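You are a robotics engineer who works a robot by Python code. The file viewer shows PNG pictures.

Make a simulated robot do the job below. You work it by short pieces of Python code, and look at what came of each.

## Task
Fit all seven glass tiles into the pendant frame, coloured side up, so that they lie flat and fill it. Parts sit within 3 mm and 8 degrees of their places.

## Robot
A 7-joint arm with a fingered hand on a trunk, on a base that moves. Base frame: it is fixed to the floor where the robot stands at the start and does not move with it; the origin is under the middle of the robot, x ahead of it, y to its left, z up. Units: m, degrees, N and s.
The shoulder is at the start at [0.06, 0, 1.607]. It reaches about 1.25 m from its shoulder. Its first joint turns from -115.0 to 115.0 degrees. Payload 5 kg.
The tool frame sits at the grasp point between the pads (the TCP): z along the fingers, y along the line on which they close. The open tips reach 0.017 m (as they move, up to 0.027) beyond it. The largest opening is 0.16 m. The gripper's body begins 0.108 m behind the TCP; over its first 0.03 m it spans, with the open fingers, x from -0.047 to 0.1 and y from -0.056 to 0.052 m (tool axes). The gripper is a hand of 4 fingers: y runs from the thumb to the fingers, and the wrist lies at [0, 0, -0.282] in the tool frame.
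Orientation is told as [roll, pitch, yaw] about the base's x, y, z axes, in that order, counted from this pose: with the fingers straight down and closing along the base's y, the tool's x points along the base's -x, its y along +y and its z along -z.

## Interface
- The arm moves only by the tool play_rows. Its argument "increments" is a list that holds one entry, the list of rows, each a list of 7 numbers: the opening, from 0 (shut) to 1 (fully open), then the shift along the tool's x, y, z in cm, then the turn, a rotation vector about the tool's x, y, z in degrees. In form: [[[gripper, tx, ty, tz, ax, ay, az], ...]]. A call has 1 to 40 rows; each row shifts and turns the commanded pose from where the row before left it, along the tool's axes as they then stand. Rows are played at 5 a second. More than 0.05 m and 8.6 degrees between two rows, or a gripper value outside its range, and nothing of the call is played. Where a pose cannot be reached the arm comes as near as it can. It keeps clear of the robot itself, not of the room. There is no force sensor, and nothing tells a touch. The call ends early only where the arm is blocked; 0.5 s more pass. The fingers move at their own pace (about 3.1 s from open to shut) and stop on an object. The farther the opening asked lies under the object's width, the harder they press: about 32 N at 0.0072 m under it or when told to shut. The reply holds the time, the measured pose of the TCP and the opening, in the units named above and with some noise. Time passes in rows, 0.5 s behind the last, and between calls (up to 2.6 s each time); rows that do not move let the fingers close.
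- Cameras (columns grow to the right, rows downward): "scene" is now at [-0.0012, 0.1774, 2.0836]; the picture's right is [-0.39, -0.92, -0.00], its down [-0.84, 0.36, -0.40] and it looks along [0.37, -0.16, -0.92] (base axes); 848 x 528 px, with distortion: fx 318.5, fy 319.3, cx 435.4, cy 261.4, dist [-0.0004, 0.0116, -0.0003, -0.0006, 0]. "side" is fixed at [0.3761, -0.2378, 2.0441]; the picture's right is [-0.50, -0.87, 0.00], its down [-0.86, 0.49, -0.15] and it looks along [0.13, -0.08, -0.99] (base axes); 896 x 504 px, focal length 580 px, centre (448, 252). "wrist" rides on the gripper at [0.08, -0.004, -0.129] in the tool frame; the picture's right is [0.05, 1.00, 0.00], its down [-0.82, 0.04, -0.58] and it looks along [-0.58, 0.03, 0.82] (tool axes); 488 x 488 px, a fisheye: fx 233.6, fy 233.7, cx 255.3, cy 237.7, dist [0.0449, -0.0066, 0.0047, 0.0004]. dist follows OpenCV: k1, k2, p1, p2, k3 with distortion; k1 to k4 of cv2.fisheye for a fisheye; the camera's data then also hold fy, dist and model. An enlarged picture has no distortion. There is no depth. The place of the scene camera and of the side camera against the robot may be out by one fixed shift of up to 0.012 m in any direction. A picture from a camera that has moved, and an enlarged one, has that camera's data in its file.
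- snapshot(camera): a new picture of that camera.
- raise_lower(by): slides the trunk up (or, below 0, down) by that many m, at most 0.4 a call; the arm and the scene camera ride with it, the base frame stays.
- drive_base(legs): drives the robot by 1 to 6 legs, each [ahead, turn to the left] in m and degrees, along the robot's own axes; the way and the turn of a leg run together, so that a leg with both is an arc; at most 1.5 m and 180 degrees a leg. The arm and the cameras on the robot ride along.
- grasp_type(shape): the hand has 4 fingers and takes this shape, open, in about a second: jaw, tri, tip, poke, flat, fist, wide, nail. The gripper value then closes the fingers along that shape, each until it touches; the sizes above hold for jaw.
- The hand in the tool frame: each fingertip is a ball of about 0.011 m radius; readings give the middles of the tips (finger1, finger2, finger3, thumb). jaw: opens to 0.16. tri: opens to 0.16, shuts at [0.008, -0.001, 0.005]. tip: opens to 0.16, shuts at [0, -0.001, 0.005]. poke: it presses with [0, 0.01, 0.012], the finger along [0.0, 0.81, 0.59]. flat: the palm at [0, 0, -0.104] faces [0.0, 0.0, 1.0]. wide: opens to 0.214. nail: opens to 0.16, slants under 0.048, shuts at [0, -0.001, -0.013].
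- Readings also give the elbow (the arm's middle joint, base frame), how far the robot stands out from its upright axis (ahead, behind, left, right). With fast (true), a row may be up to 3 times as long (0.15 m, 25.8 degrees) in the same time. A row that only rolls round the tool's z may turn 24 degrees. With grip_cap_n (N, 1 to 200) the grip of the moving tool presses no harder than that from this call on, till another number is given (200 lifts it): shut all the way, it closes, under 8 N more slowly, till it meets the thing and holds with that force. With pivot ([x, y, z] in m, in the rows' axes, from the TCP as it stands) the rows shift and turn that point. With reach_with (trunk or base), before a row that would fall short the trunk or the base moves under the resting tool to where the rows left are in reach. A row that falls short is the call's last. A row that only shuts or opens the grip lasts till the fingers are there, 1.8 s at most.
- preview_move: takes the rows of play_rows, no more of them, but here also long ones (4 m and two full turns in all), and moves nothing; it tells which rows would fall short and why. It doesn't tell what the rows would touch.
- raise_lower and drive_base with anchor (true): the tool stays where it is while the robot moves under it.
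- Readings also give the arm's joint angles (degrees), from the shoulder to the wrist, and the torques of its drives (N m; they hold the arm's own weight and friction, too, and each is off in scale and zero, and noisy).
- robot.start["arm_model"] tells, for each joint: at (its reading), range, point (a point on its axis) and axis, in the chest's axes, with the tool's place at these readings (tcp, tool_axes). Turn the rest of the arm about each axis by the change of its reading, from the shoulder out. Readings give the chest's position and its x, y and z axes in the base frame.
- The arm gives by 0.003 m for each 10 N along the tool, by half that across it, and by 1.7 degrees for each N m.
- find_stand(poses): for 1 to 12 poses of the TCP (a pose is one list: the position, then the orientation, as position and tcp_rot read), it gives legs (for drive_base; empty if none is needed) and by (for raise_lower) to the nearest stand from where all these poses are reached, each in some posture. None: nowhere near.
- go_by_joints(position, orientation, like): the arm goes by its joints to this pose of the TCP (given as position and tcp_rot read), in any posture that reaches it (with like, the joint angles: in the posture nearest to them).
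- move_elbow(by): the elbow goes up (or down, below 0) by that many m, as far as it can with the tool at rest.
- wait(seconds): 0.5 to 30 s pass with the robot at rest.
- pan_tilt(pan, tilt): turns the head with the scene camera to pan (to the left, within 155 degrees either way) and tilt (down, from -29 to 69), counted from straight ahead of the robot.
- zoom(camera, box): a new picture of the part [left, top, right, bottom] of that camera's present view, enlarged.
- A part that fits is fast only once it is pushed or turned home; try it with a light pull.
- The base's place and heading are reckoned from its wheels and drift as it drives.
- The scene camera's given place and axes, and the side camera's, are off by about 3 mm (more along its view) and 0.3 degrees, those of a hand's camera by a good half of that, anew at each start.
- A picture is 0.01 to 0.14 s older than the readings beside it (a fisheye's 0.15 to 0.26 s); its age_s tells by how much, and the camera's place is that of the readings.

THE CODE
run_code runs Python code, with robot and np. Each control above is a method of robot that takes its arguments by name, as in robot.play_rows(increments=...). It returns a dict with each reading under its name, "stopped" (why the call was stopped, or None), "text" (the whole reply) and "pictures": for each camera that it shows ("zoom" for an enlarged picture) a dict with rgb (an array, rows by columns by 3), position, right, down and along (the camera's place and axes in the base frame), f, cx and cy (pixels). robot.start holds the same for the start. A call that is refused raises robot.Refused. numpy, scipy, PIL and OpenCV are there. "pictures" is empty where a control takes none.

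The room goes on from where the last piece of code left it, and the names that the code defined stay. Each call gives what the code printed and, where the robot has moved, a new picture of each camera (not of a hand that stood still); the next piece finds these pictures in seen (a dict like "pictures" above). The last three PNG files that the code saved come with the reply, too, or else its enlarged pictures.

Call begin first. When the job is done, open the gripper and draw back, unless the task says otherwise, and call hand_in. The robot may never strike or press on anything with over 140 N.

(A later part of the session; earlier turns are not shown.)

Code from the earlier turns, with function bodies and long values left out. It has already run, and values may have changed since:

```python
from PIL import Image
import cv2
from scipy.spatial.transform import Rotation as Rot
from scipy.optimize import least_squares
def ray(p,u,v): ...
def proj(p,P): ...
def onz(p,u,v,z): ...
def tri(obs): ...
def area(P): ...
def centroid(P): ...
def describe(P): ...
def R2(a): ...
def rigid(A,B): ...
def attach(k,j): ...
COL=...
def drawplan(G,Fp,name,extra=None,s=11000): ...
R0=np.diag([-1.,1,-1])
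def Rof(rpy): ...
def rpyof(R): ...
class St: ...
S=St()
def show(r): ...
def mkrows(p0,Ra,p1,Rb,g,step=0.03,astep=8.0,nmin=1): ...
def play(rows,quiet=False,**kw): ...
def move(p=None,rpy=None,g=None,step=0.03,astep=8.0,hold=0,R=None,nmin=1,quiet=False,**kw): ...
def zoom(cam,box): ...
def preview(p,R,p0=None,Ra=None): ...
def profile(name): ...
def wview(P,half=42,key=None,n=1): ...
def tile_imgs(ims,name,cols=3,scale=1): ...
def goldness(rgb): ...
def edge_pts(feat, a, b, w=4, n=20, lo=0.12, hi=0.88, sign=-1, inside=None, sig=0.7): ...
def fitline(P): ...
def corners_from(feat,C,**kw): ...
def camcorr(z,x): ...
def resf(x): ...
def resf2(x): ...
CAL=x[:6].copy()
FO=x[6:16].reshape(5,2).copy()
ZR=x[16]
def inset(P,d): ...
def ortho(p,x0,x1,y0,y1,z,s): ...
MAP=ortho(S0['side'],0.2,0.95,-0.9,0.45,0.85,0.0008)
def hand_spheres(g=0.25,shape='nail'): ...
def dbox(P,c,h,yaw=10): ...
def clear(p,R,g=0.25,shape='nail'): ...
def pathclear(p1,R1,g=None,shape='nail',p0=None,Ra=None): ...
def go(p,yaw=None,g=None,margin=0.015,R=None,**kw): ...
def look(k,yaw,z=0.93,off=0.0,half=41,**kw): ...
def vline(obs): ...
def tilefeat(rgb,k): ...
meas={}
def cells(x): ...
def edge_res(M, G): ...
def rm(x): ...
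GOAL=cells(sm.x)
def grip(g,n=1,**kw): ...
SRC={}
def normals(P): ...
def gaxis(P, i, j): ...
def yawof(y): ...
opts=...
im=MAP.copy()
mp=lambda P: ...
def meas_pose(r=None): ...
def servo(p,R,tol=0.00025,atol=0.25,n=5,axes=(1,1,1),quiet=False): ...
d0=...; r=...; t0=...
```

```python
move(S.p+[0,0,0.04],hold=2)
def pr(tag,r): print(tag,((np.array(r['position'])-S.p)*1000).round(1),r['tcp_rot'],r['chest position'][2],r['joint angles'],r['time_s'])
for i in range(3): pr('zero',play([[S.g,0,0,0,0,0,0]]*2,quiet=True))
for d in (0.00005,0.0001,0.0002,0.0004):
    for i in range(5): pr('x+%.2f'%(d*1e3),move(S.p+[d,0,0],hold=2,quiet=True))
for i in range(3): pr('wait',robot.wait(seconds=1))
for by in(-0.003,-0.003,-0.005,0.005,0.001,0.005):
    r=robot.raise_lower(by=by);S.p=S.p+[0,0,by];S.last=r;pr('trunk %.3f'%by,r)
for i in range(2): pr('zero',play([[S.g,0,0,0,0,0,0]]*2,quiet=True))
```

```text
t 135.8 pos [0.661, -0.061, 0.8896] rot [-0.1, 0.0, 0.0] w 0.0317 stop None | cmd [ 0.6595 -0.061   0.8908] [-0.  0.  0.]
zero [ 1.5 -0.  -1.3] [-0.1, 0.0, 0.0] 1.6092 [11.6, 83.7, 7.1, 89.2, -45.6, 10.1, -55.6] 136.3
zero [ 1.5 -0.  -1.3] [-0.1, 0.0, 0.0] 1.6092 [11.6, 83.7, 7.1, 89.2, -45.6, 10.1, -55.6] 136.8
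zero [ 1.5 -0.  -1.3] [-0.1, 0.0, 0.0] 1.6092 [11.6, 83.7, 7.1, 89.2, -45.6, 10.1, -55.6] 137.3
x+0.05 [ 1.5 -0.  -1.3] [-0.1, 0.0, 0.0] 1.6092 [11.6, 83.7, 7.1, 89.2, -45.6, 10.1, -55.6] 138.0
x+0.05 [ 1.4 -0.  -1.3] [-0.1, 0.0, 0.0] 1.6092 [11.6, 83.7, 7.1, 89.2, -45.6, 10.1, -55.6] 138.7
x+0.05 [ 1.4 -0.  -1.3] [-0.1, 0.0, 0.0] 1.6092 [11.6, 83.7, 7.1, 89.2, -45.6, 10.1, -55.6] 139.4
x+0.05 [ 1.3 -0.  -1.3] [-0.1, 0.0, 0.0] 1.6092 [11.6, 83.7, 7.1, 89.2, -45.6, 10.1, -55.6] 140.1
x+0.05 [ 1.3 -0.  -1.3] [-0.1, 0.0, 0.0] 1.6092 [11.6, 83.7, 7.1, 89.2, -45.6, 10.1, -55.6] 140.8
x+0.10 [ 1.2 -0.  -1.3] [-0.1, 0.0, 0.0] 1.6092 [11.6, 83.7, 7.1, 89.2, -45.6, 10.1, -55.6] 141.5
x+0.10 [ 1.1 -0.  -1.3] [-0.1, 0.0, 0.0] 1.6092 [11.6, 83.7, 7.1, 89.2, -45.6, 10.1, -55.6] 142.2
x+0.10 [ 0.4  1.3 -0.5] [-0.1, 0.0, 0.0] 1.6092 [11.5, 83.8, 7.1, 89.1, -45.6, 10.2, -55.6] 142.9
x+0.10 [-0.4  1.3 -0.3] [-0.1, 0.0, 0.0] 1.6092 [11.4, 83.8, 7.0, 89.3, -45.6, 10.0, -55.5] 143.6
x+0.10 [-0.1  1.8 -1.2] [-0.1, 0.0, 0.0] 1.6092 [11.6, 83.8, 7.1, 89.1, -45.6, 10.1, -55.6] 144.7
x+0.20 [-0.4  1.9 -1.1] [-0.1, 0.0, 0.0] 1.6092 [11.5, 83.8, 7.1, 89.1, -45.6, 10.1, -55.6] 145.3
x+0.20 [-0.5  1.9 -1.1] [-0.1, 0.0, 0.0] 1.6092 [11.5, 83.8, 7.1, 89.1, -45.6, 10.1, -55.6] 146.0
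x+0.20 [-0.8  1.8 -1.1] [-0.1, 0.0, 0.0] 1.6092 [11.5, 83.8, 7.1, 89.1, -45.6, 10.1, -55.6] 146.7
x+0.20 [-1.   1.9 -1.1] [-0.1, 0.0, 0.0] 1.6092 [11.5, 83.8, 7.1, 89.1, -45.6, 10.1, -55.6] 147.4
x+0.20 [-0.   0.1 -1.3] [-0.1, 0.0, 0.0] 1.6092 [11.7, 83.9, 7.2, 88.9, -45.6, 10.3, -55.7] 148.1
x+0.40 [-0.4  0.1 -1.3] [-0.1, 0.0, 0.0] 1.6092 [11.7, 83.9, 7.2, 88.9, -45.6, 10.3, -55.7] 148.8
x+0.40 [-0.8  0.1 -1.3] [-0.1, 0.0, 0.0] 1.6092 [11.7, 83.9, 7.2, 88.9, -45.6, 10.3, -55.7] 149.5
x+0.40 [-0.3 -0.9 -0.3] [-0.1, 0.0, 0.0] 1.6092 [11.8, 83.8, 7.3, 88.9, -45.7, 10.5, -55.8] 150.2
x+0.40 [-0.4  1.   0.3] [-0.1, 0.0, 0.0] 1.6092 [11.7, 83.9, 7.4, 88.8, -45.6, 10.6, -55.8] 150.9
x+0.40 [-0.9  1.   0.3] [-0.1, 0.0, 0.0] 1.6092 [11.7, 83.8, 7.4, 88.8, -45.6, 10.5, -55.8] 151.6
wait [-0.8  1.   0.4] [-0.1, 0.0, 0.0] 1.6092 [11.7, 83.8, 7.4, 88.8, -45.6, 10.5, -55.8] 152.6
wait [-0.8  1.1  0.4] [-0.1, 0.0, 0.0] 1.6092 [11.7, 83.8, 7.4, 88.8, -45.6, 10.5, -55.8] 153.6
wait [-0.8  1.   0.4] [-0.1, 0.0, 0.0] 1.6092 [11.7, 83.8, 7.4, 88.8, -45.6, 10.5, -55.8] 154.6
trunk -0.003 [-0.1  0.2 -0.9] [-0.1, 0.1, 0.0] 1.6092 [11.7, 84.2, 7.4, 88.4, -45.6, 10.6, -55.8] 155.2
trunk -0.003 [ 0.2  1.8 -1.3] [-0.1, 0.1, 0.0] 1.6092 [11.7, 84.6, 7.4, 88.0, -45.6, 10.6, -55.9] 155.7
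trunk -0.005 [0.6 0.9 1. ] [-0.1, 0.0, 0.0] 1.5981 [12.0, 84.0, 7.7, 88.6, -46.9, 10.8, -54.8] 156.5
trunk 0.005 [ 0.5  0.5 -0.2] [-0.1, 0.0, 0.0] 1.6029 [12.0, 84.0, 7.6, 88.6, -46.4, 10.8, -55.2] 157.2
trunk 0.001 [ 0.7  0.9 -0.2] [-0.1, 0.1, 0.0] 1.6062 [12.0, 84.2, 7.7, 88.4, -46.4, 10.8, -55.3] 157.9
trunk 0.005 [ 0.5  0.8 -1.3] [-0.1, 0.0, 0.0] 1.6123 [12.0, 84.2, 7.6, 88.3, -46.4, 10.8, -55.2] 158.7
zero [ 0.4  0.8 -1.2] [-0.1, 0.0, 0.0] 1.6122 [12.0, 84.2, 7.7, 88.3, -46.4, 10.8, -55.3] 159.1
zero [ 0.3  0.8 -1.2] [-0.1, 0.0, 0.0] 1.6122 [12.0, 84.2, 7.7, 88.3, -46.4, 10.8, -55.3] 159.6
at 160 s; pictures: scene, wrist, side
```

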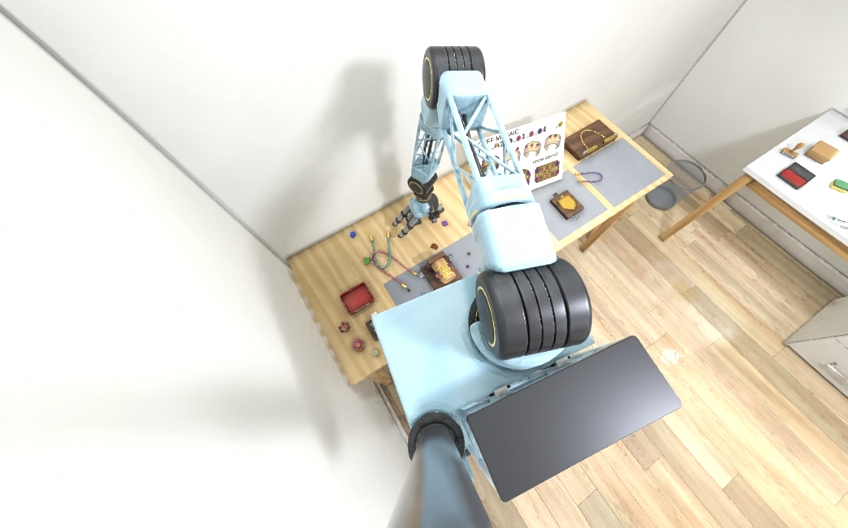

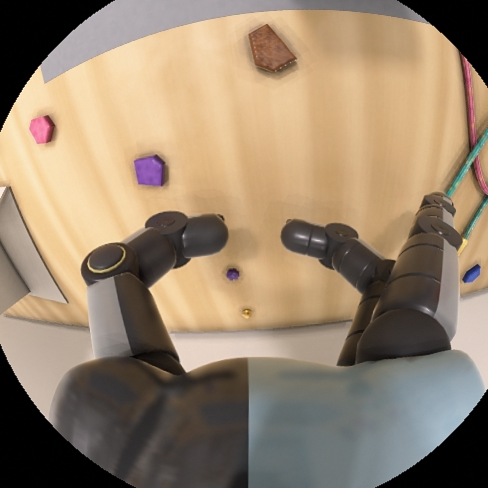

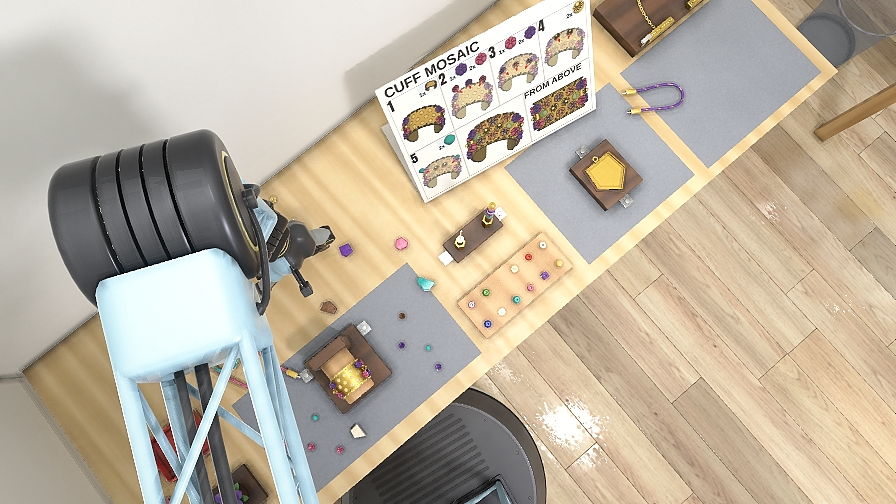

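```python
ZT=0.850;HW=0.0066;ZS=ZT+HW
LOC={k:GOAL[k]-centroid(GOAL[k]) for k in GOAL}   # tile outline in own frame (angle 0 = as in the frame)
def place2(k,x): return LOC[k]@R2(x[2]).T+x[:2]
POSE={}
for k in GOAL:
    th,t,e=rigid(LOC[k],SRC[k]);POSE[k]=np.r_[t,th]
def grasp_local(k,i,j,shift=0.0):
    P=LOC[k];y=gaxis(P,i,j);x=np.array([-y[1],y[0]]);N=normals(P);n=len(P)
    ri=sorted([P[i]@x,P[(i+1)%n]@x]);rj=sorted([P[j]@x,P[(j+1)%n]@x])
    lo=max(ri[0],rj[0]);hi=min(ri[1],rj[1]);s=np.clip(0,lo+0.0045,hi-0.0045) if hi-lo>0.009 else (lo+hi)/2;s+=shift
    yi=(N[i]@P[i]-s*(N[i]@x))/(N[i]@y);yj=(N[j]@P[j]-s*(N[j]@x))/(N[j]@y)
    return s*x+(yi+yj)/2*y,y,yj-yi,(s,lo,hi)
for k,(i,j) in {'purple':(2,4),'brown':(0,3),'teal':(3,1),'green':(2,4),'cream':(2,0),'blue':(4,1),'pink':(4,1)}.items():
    c,y,w,s=grasp_local(k,i,j);print(k,'width',round(w*1e3,1),(np.array(s)*1e3).round(1))
rng=np.random.default_rng(0)
def settle(p,R,tol=(0.0004,0.0004,0.0004),n=40,jig=None,quiet=False):
    # repeat tiny moves until the measured pose is within tol of p
    p=np.array(p,float);tol=np.array(tol);bias=np.zeros(3);errs=[]
    for i in range(n):
        pm_,Rm_=meas_pose();e=pm_-p
        if (np.abs(e)<=tol).all(): break
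        errs.append(pm_-S.p)
        bias=np.sum(errs[-12:],0)/(len(errs[-12:])+3)
        tgt=p-bias-np.clip(e*0.35,-0.0005,0.0005)
        if np.linalg.norm(tgt-S.p)<0.0005: tgt=S.p-e/np.linalg.norm(e)*0.0005
        move(tgt,R=R,hold=1,quiet=True)
    pm_,Rm_=meas_pose()
    if not quiet: print('settle',i,'err mm',((pm_-p)*1000).round(2),'deg',np.degrees(Rot.from_matrix(Rm_@R.T).as_rotvec()).round(2))
def grasp_pose(k,i,j,pose=None,shift=0.0):
    pose=POSE[k] if pose is None else pose
    c,y,w,_=grasp_local(k,i,j,shift);Rr=R2(pose[2]);y=Rr@y;c=Rr@c+pose[:2]
    return c+y*0.0007,yawof(y),w
def wire(z,k,x,zs,im,sc=1,col=(255,255,0),bottom=True):
    P=place2(k,x)
    for zz,cc in(((zs,col),(zs-HW,(0,255,255))) if bottom else ((zs,col),)):
        uv=(proj(z,np.c_[P,np.full(len(P),zz)])+.5)*sc-.5
        cv2.polylines(im,[(uv*16).round().astype(np.int32)],True,cc,1,cv2.LINE_AA,4)
def up(z,sc=2): return cv2.resize(z['rgb'],None,fx=sc,fy=sc,interpolation=cv2.INTER_CUBIC)
c,yaw,w=grasp_pose('purple',2,4);print(c,yaw,w)
go(np.r_[c,0.89],yaw,g=0.21);go(np.r_[c,0.857],yaw,hold=1,step=0.012)
settle(np.r_[c,0.853],Rof([0,0,yaw]),tol=(.0007,.0007,.0004))
z=camcorr(wview(np.r_[POSE['purple'][:2],ZS],50),CAL);im=up(z);wire(z,'purple',POSE['purple'],ZS,im,2);Image.fromarray(im).save('a.png');print(z['tips'])
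```

```text
purple width 22.4 [  0.  -10.6   6.5]
brown width 29.2 [ 0.  -5.5  7.4]
teal width 21.0 [ 2.8 -1.7  9.8]
green width 20.7 [ 0.  -9.6  6.5]
cream width 18.6 [ 0.  -9.6  6.3]
blue width 22.0 [  0.  -10.7   5.7]
pink width 22.8 [ 0.  -5.4  7. ]
[ 0.64   -0.1431] -3.418433281033698 0.022353107166773183
t 160.7 pos [0.6383, -0.1433, 0.8887] rot [0.5, -0.2, -3.2] w 0.0325 stop None | cmd [ 0.64   -0.1431  0.89  ] [ 0.   0.  -3.4]
t 161.9 pos [0.6407, -0.143, 0.8555] rot [0.0, 0.0, -3.2] w 0.0322 stop None | cmd [ 0.64   -0.1431  0.857 ] [ 0.   0.  -3.4]
settle 7 err mm [-0.07 -0.53  0.2 ] deg [0.   0.   0.12]
[[0.0296, 0.1219, -0.0134], [-0.0001, 0.0267, -0.0111], [-0.0298, 0.124, -0.0138], [0.0001, -0.0291, -0.0149]]
at 166 s; pictures: scene, wrist, side, a.png
```

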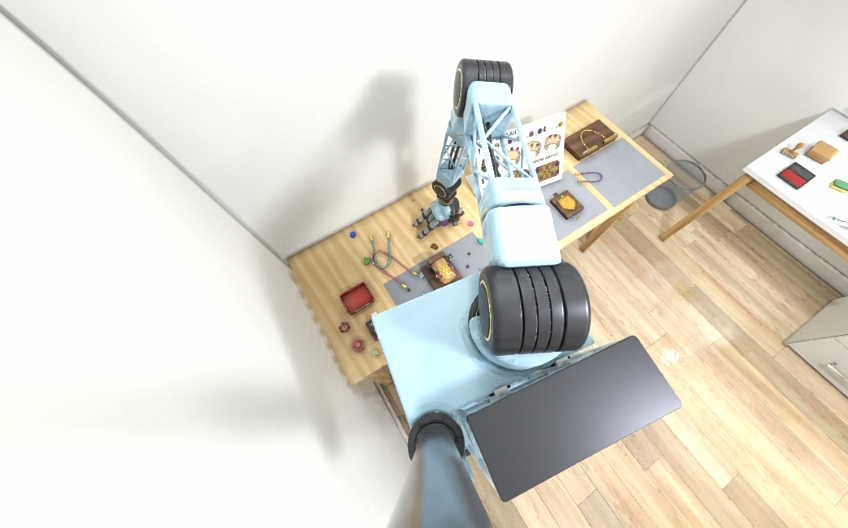

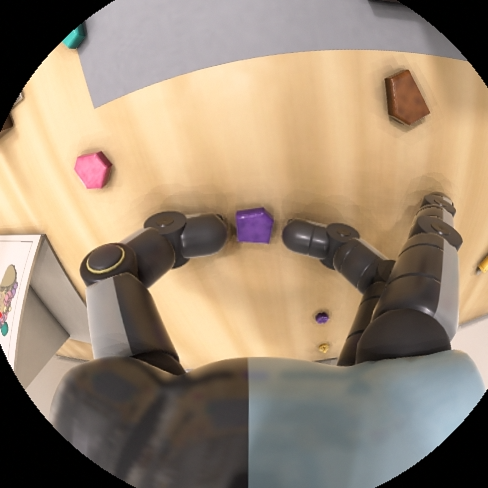

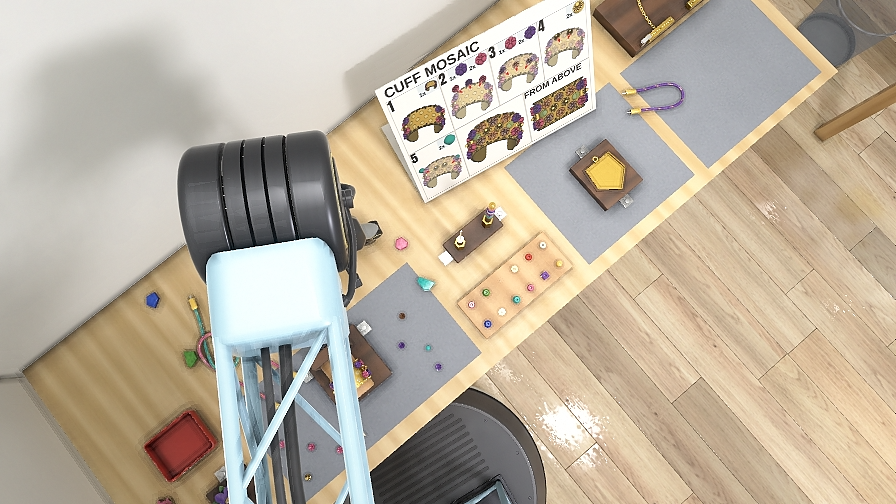

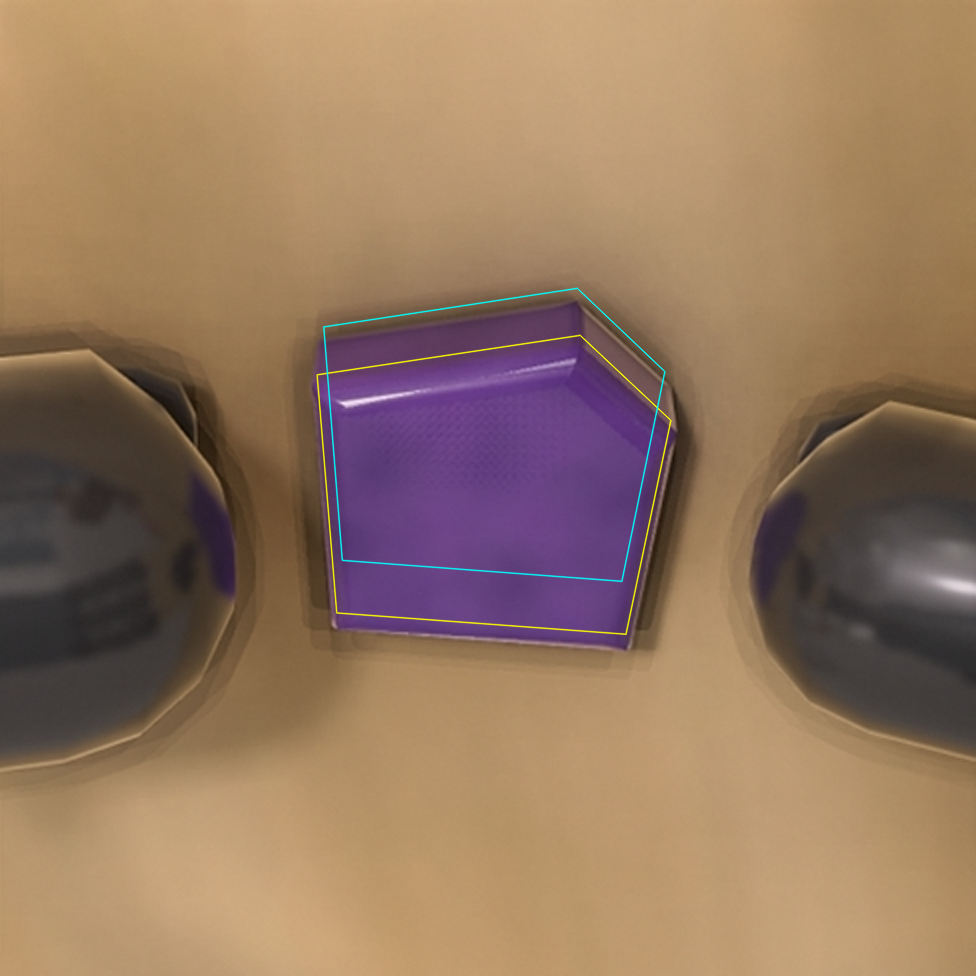

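```python
BOX=[205,178,305,278]
def hview():
    r=robot.wait(seconds=0.5);z=dict(zoom('wrist',BOX));z['tp']=np.array(r['position']);z['rpy']=r['tcp_rot'];z['tips']=r['fingertips'];z['w']=r['width'];S.last=r
    return camcorr(z,CAL)
h0=hview()
grip(0.15,2,grip_cap_n=5);grip(0.12,2);grip(0.09,3);grip(0.06,3);r=grip(0.06,5);print(r['position'],r['tcp_rot'])
h1=hview()
tile_imgs([h0['rgb'],h1['rgb']],'a.png',2,1.5)
```

```text
g 0.15 w 0.0245 [[0.0296, 0.1219, -0.0134], [-0.0006, 0.0221, -0.0121], [-0.0301, 0.1245, -0.0148], [-0.0008, -0.0251, -0.0131]] t 168.3
g 0.12 w 0.0197 [[0.0295, 0.1188, -0.0104], [0.0001, 0.0189, -0.0122], [-0.0306, 0.1242, -0.0141], [-0.0002, -0.0228, -0.0141]] t 169.4
g 0.09 w 0.0164 [[0.0299, 0.1098, -0.0032], [-0.0005, 0.0177, -0.0123], [-0.0299, 0.1095, -0.0027], [0.0002, -0.021, -0.0135]] t 170.9
g 0.06 w 0.0163 [[0.0299, 0.1067, -0.0025], [-0.0005, 0.0177, -0.0123], [-0.0308, 0.1062, -0.0015], [0.0002, -0.021, -0.0135]] t 171.7
g 0.06 w 0.0163 [[0.03, 0.1057, -0.0012], [-0.0005, 0.0177, -0.0123], [-0.03, 0.1062, -0.0008], [0.0002, -0.021, -0.0135]] t 172.8
[0.6403, -0.1407, 0.8556] [1.0, -0.1, -3.1]
at 173 s; pictures: scene, wrist, side, a.png
```

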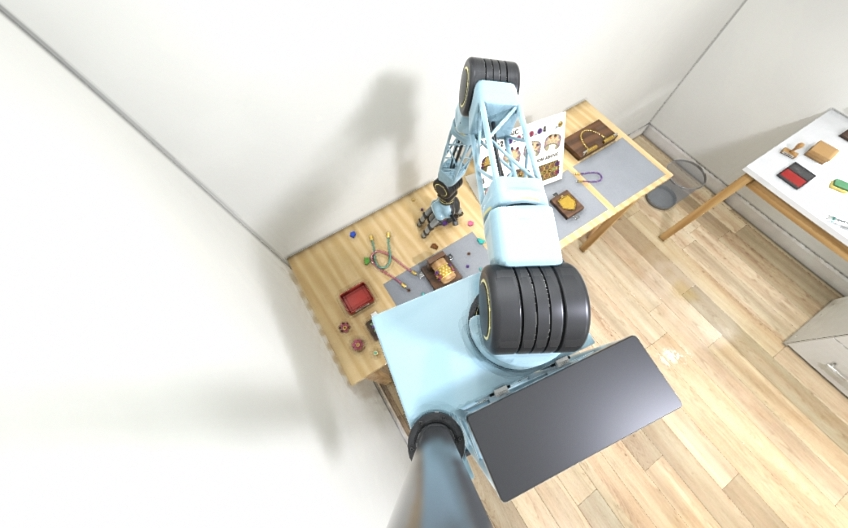

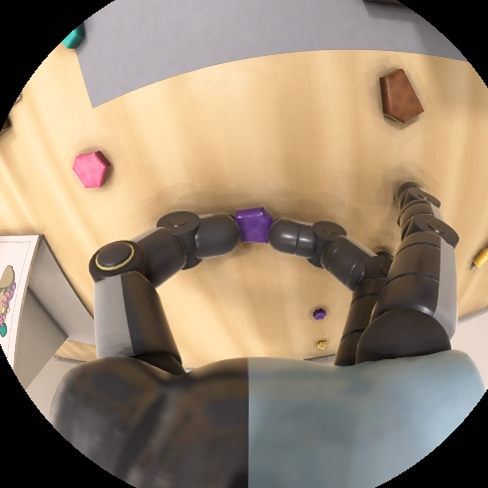

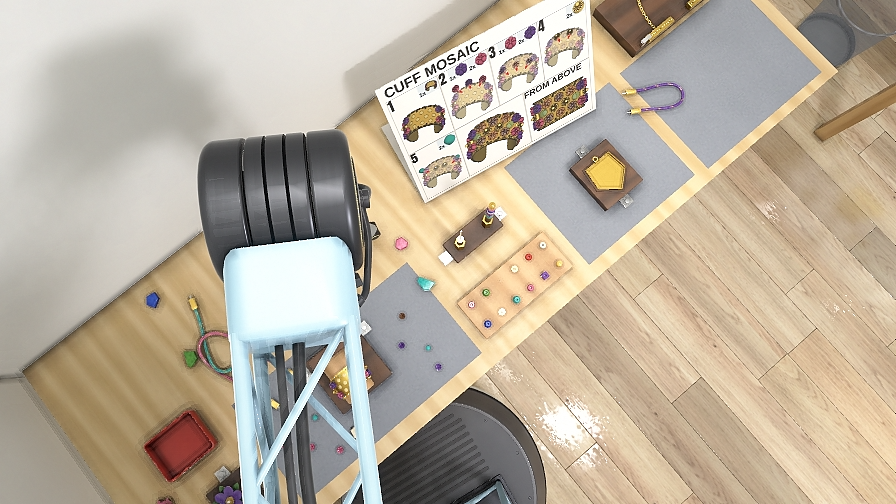

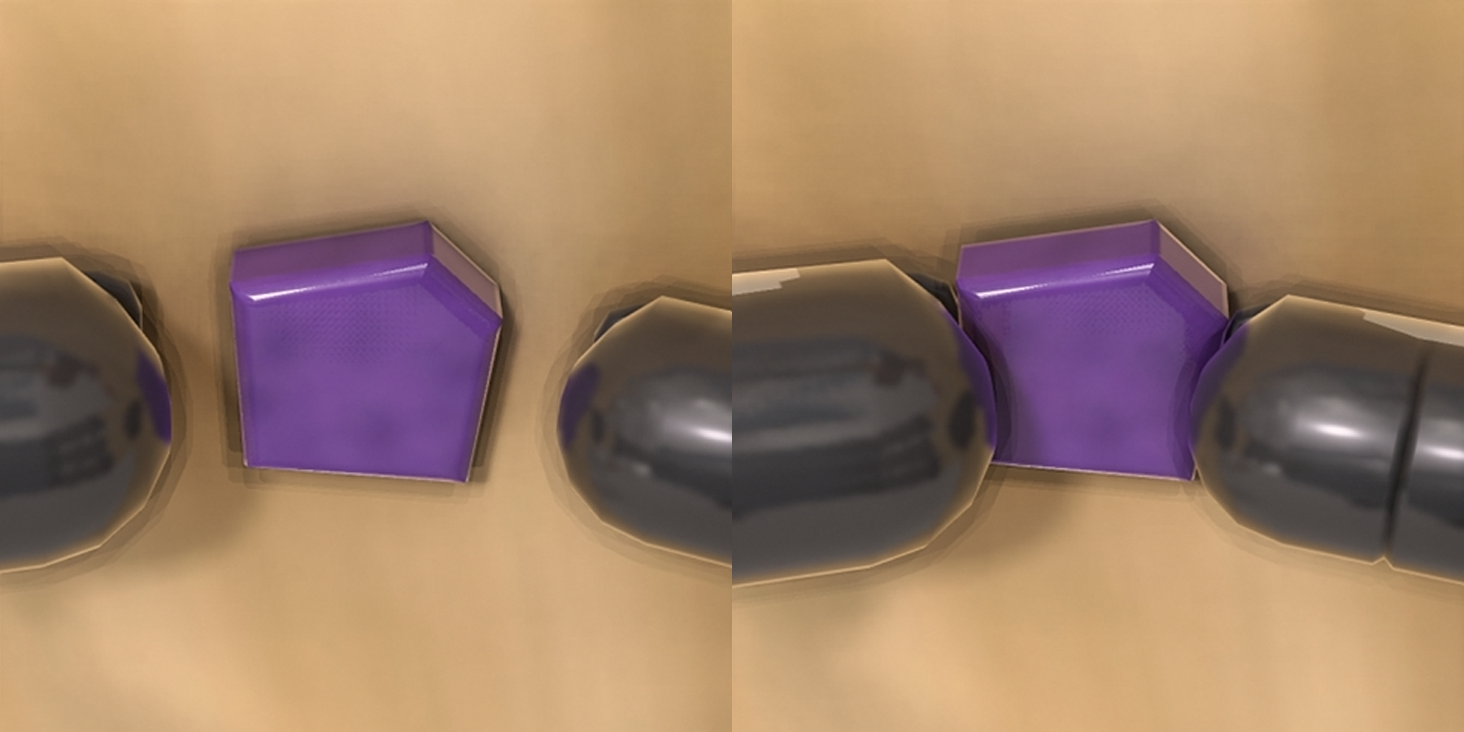

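```python
r=move(S.p+[0,0,0.04],step=0.006,hold=3);print(r['fingertips'])
h2=hview()
tile_imgs([h1['rgb'],h2['rgb']],'a.png',2,1.5)
```

```text
t 175.4 pos [0.6401, -0.1428, 0.8934] rot [-0.1, 0.0, -3.2] w 0.0158 stop None | cmd [ 0.6392 -0.1431  0.8938] [ 0.   0.  -3.4]
[[0.0301, 0.0998, 0.0025], [-0.0005, 0.0177, -0.0123], [-0.0298, 0.1009, 0.0021], [0.0002, -0.021, -0.0135]]
at 176 s; pictures: scene, wrist, side, a.png
```

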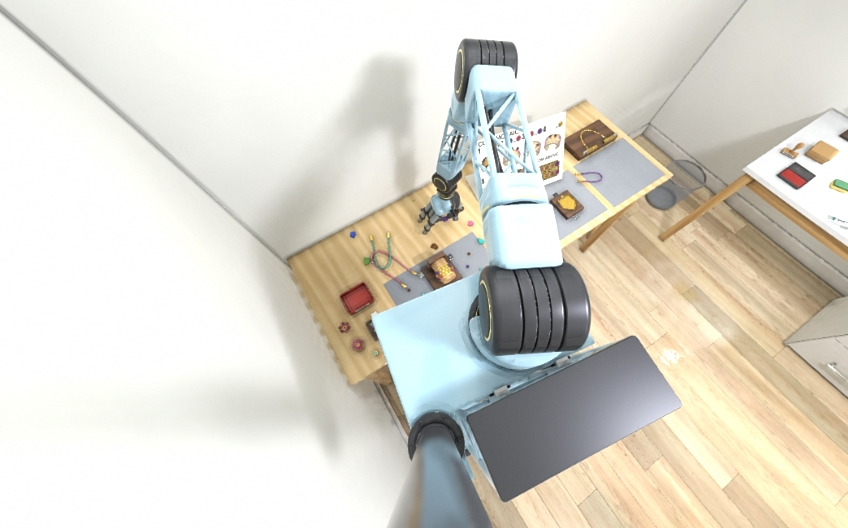

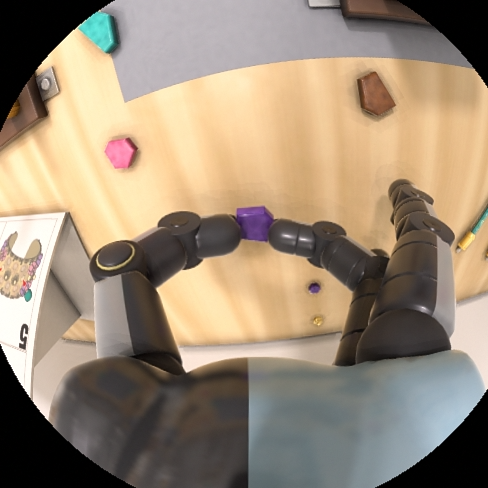

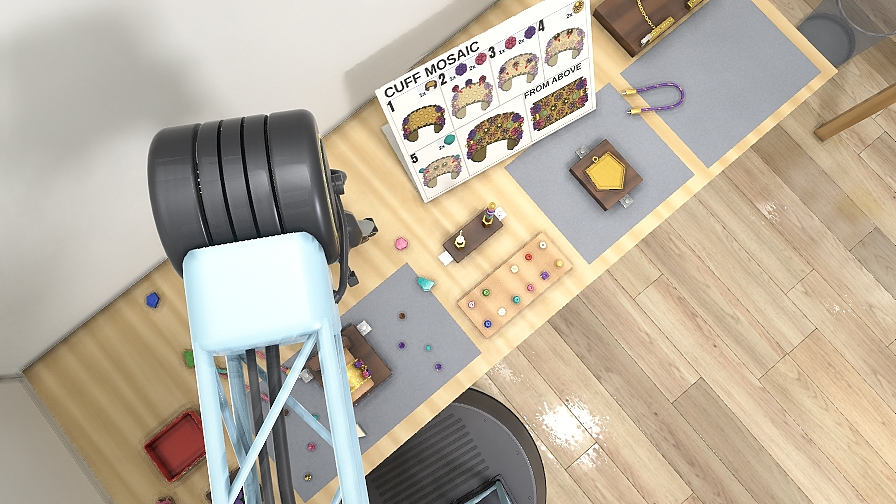

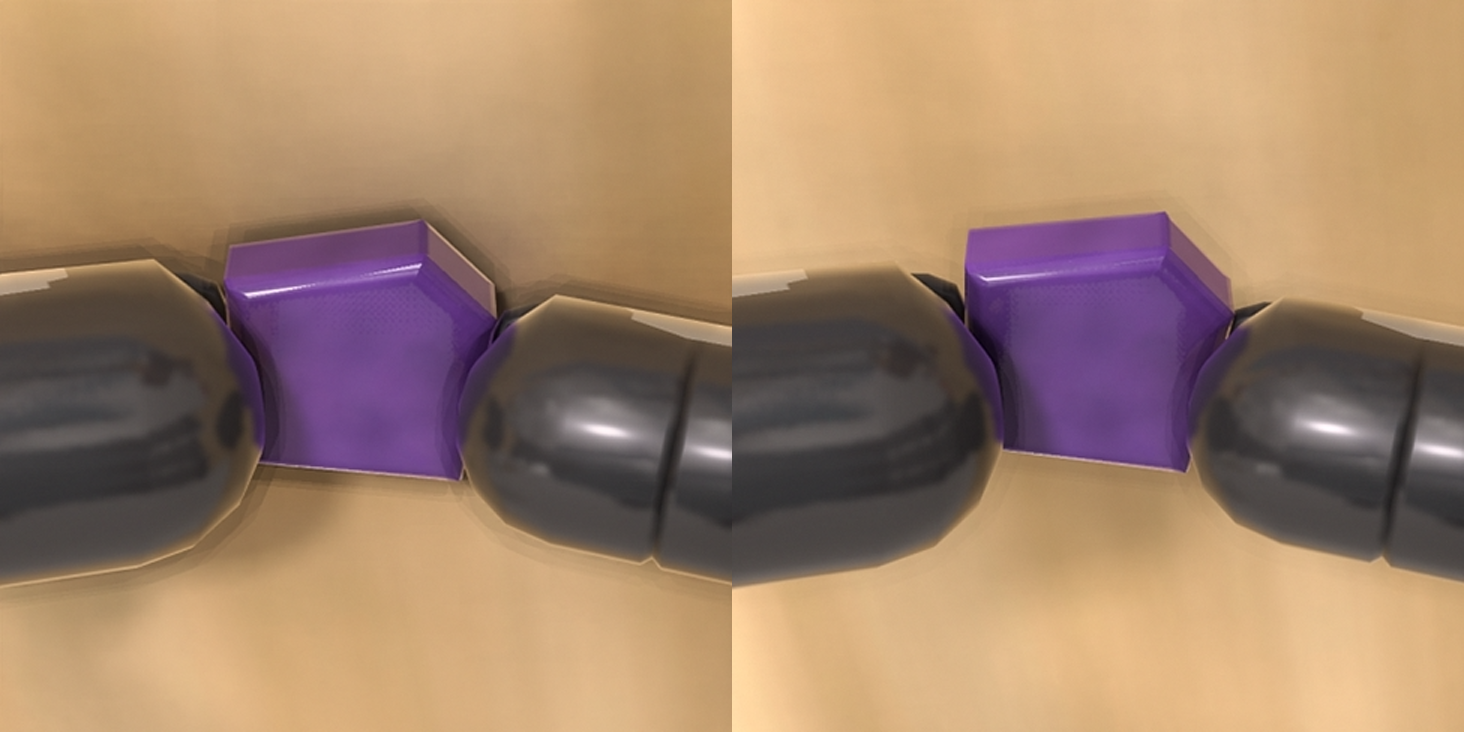

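```python
robot.wait(seconds=8);h3=hview()
move(S.p+[0.0,0.03,0.0],step=0.03,quiet=True);move(S.p+[0.0,-0.03,0.0],step=0.03,hold=2,quiet=True);h4=hview()
print(h3['w'],h4['w'],h4['tips'])
cr=lambda h:h['rgb'][120:340,130:360]
tile_imgs([cr(h) for h in(h0,h1,h2,h3,h4)]+[np.clip(np.abs(cr(h4).astype(int)-cr(h2))*4,0,255).astype(np.uint8)],'a.png',3,2.6)
```

```text
0.0158 0.0158 [[0.0301, 0.0998, 0.0025], [-0.0005, 0.0177, -0.0123], [-0.0298, 0.1009, 0.0021], [0.0002, -0.021, -0.0135]]
at 187 s; pictures: scene, wrist, side, a.png
```

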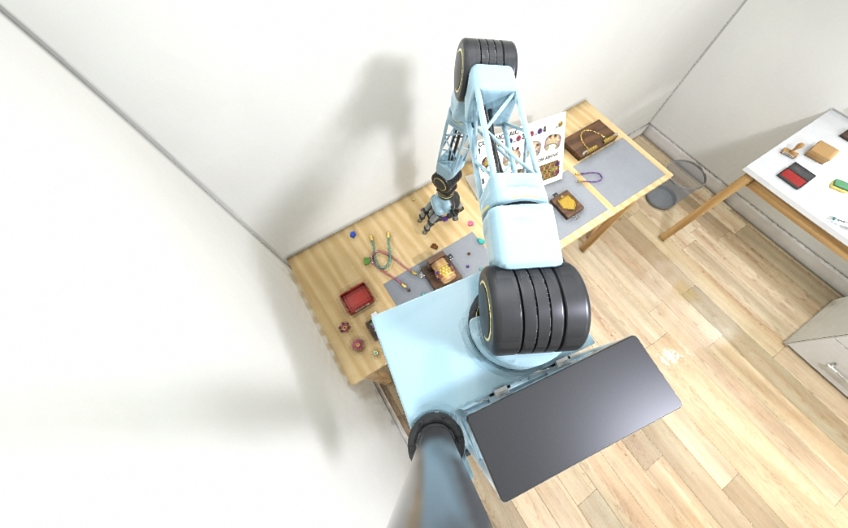

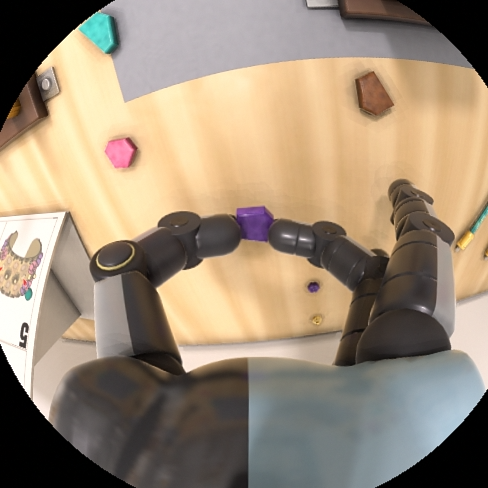

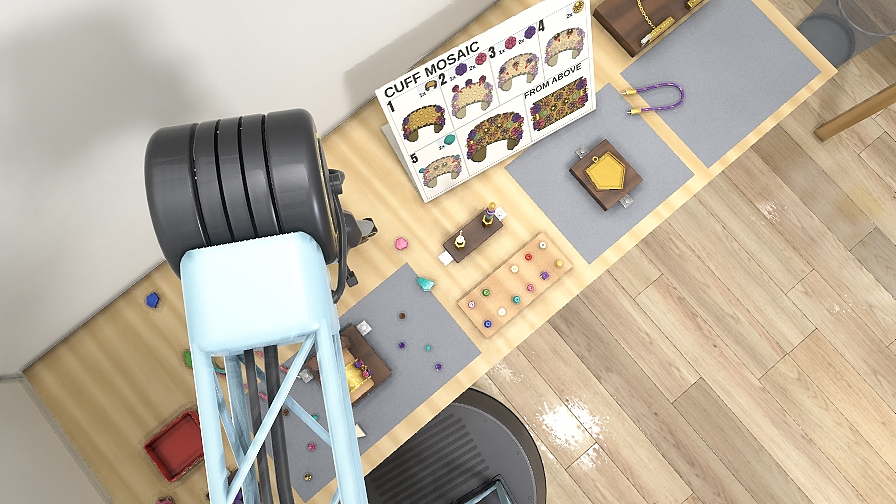

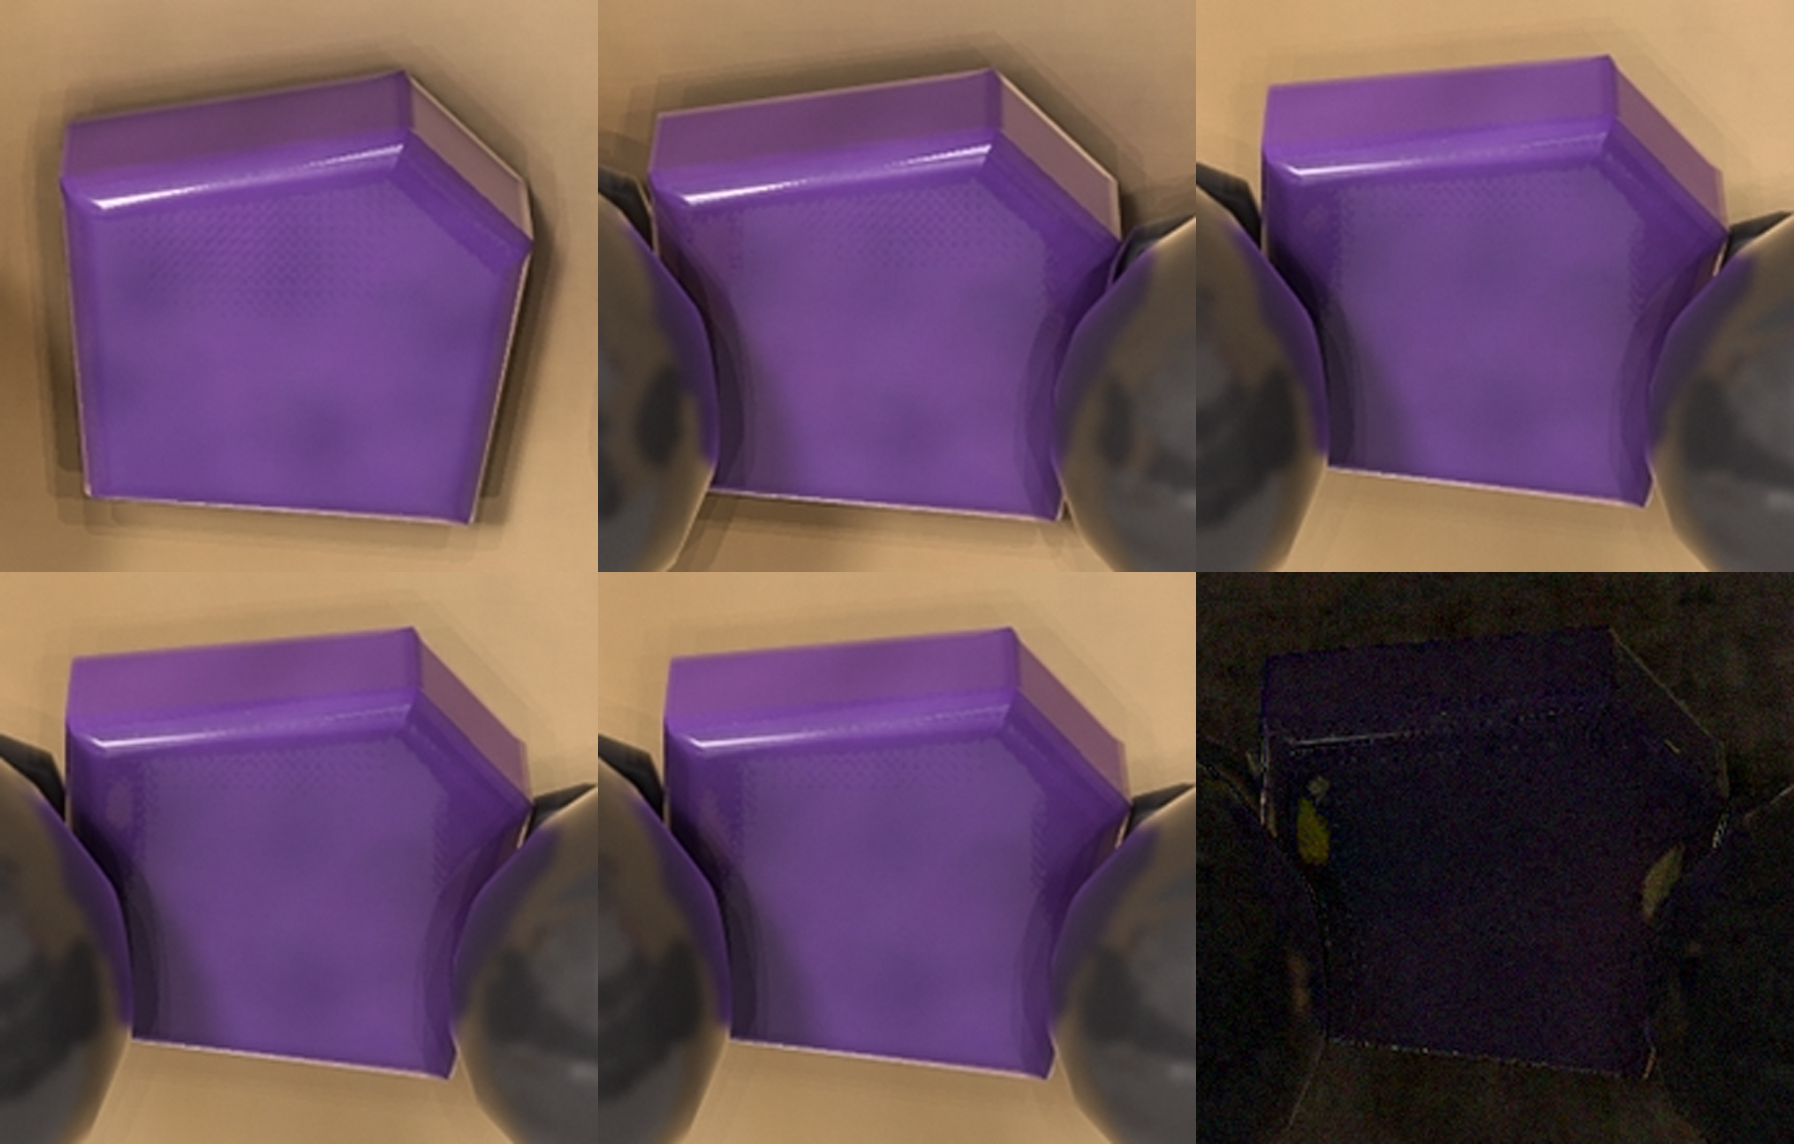

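```python
def toolcam(z):
    R=Rof(z['rpy']);o=dict(z)
    return o,z['tp'],R
def verts3(k,d=0.0):
    P=inset(LOC[k],-d);return np.c_[P,np.full(len(P),HW)],np.c_[P,np.zeros(len(P))]
def T6(x): return Rot.from_rotvec(np.r_[x[3],x[4],0]).as_matrix()@Rot.from_euler('z',x[5]).as_matrix(),x[:3]
def pnp(z,k,sh,bt,x0,free=(0,1,2,3,4,5),d=0.0,prior=None):
    Vs,Vb=verts3(k,d);P=np.array([Vs[i] for i in sh]+[Vb[i] for i in bt]);U=np.array(list(sh.values())+list(bt.values()),float);free=list(free)
    def full(y): x=np.array(x0,float);x[free]=y;return x
    def f(y):
        x=full(y);R,t=T6(x);r=(proj(z,P@R.T+t)-U).ravel()
        return r if prior is None else np.r_[r,(x-x0)/prior*0.5]
    s=least_squares(f,np.array(x0)[free],x_scale=np.array([1e-3]*3+[.02]*3)[free]);return full(s.x),s.fun
c26=lambda x,y:(130+((x%598)+.5)/2.6-.5,120+((y%572)+.5)/2.6-.5)
x0=np.r_[POSE['purple'][:2],ZT,0,0,POSE['purple'][2]]
for d in(0,0.0001,0.0002,0.0003,0.0004):
    xa,r=pnp(h0,'purple',{0:c26(532,243),1:c26(408,127),2:c26(61,182),3:c26(86,496),4:c26(473,524)},{0:c26(525,180),1:c26(403,70),2:c26(68,123)},x0,(0,1,5),d);print(d,xa,r.std())
x0[2]+=h2['tp'][2]-h0['tp'][2]
for d in(0.0002,0.0003):
    xb,r=pnp(h2,'purple',{0:c26(1729,232),1:c26(1613,116),2:c26(1263,147),4:c26(1646,507)},{0:c26(1722,170),1:c26(1609,55),2:c26(1269,87)},x0,d=d);print(d,xb[:3]-h2['tp'],np.degrees(xb[3:]),r.std())
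print(xa[:3]-h0['tp'],np.degrees(xa[3:]))
```

```text
0 [ 0.641  -0.1435  0.85    0.      0.     -1.7156] 1.8632858016055829
0.0001 [ 0.641  -0.1435  0.85    0.      0.     -1.7154] 1.3456076599636952
0.0002 [ 0.6411 -0.1435  0.85    0.      0.     -1.7153] 0.8851240575420665
0.0003 [ 0.6411 -0.1435  0.85    0.      0.     -1.7152] 0.6240773185548146
0.0004 [ 0.6412 -0.1436  0.85    0.      0.     -1.715 ] 0.7924800995096735
0.0002 [-0.     -0.0003 -0.0048] [   0.1257    0.8867 -101.962 ] 0.7483679898423176
0.0003 [ 0.0006 -0.0004 -0.0058] [   0.0707    1.0039 -101.9906] 0.6957651321260874
[ 0.0013 -0.0001 -0.0032] [  0.       0.     -98.2648]
at 187 s; pictures: none, as the robot has not moved
```

```python
DEL=0.0003
def set_held(k,x,z):
    R,t=T6(x);Rt=Rof(z['rpy']);S.held=(k,Rt.T@R,Rt.T@(t-z['tp']))
set_held('purple',xb,h2);S.held=(S.held[0],S.held[1],S.held[2]+np.array([0.0003,0,-0.0005]))
def tool_for(txy,tz,th=0.0):
    k,Rh,th_=S.held
    a=np.arctan2(*(R0@Rh)[[1,0],0]);yaw=th-a;R=Rof([0,0,np.degrees(yaw)])
    return np.r_[txy,tz]-R@th_,R
ZF=ZR-0.0037
GC={k:centroid(GOAL[k]) for k in GOAL}
p,R=tool_for(GC['purple']+[-0.003,-0.003],ZF+0.03);print(p,rpyof(R))
go([0.58,-0.14,1.00],-3,step=0.02)
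go([0.50,-0.20,1.12],-60,step=0.025)
go([0.42,-0.50,1.12],-170,step=0.025)
go([0.47,-0.67,1.08],rpyof(R)[2],step=0.025)
go(p,R=R,step=0.02,hold=2)
BOX2=[175,135,335,295]
def fview(box=None):
    r=robot.wait(seconds=0.5);z=dict(zoom('wrist',box or BOX2));z['tp']=np.array(r['position']);z['rpy']=r['tcp_rot'];z['tips']=r['fingertips'];z['w']=r['width'];S.last=r
    return camcorr(z,CAL)
def line3(im,z,P,sc,col,closed=True):
    uv=(proj(z,P)+.5)*sc-.5;cv2.polylines(im,[(uv*16).round().astype(np.int32)],closed,col,1,cv2.LINE_AA,4)
def held_world(z):
    k,Rh,th_=S.held;Rt=Rof(z['rpy']);return Rt@Rh,z['tp']+Rt@th_
def overlay(z,sc=2,held=True):
    im=up(z,sc);line3(im,z,np.c_[FO,np.full(5,ZR)],sc,(255,0,0))
    if held and S.held:
        R,t=held_world(z);Vs,Vb=verts3(S.held[0],DEL);line3(im,z,Vs@R.T+t,sc,(255,255,0));line3(im,z,Vb@R.T+t,sc,(0,255,255))
    return im
z=fview();Image.fromarray(overlay(z)).save('a.png')
zs=zoom('side',[535,131,683,215]);Image.fromarray(zs['rgb']).save('b.png');print(S.last['text'])
```

```text
[ 0.5177 -0.6709  0.9088] [ 0.      0.     98.7894]
t 188.6 pos [0.5806, -0.1395, 0.9982] rot [-0.1, -0.1, -3.2] w 0.0158 stop None | cmd [ 0.58 -0.14  1.  ] [ 0.  0. -3.]
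t 190.8 pos [0.4989, -0.1991, 1.1184] rot [0.0, 0.0, -60.1] w 0.0158 stop None | cmd [ 0.5  -0.2   1.12] [  0.   0. -60.]
t 194.2 pos [0.4198, -0.4995, 1.1181] rot [0.0, 0.1, -170.0] w 0.0148 stop None | cmd [ 0.42 -0.5   1.12] [   0.   -0. -170.]
t 197.1 pos [0.4704, -0.6695, 1.0815] rot [0.0, 0.3, 98.9] w 0.0148 stop None | cmd [ 0.47 -0.67  1.08] [ 0.   0.  98.8]
t 199.5 pos [0.5176, -0.6694, 0.9099] rot [0.0, 0.2, 98.9] w 0.0148 stop None | cmd [ 0.5177 -0.6709  0.9088] [-0.   0.  98.8]
time_s: 200.0
position: [0.5179, -0.6697, 0.9094]
tcp_rot: [0.0, 0.2, 98.9]
width: 0.0149
shape: nail
fingertips: [[0.0301, 0.0998, 0.0025], [0.0004, 0.018, -0.0116], [-0.0298, 0.1009, 0.0021], [0.0004, -0.0215, -0.0142]]
joint angles: [43.4, 97.6, -28.8, 48.0, 44.7, 42.6, 95.9]
joint torques: [1.7, -48.9, -0.21, -9.0, -0.86, -0.13, -0.12]
elbow: [0.401, -0.351, 1.5065]
trunk travel left (down, up): [-0.967, 0.023]
robot x, y, heading: [-0.001, 0.0003, -0.2]
stands out: [0.606, 0.31, 0.35, 0.776]
chest position: [0.0009, -0.0001, 1.6114]
chest axes: [[1.0, 0.0, -0.0001], [0.0, 1.0, 0.0003], [0.0001, -0.0003, 1.0]]
head pan, tilt: [-23.2, 66.2]
at 200 s; pictures: scene, wrist, side, a.png, b.png
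```

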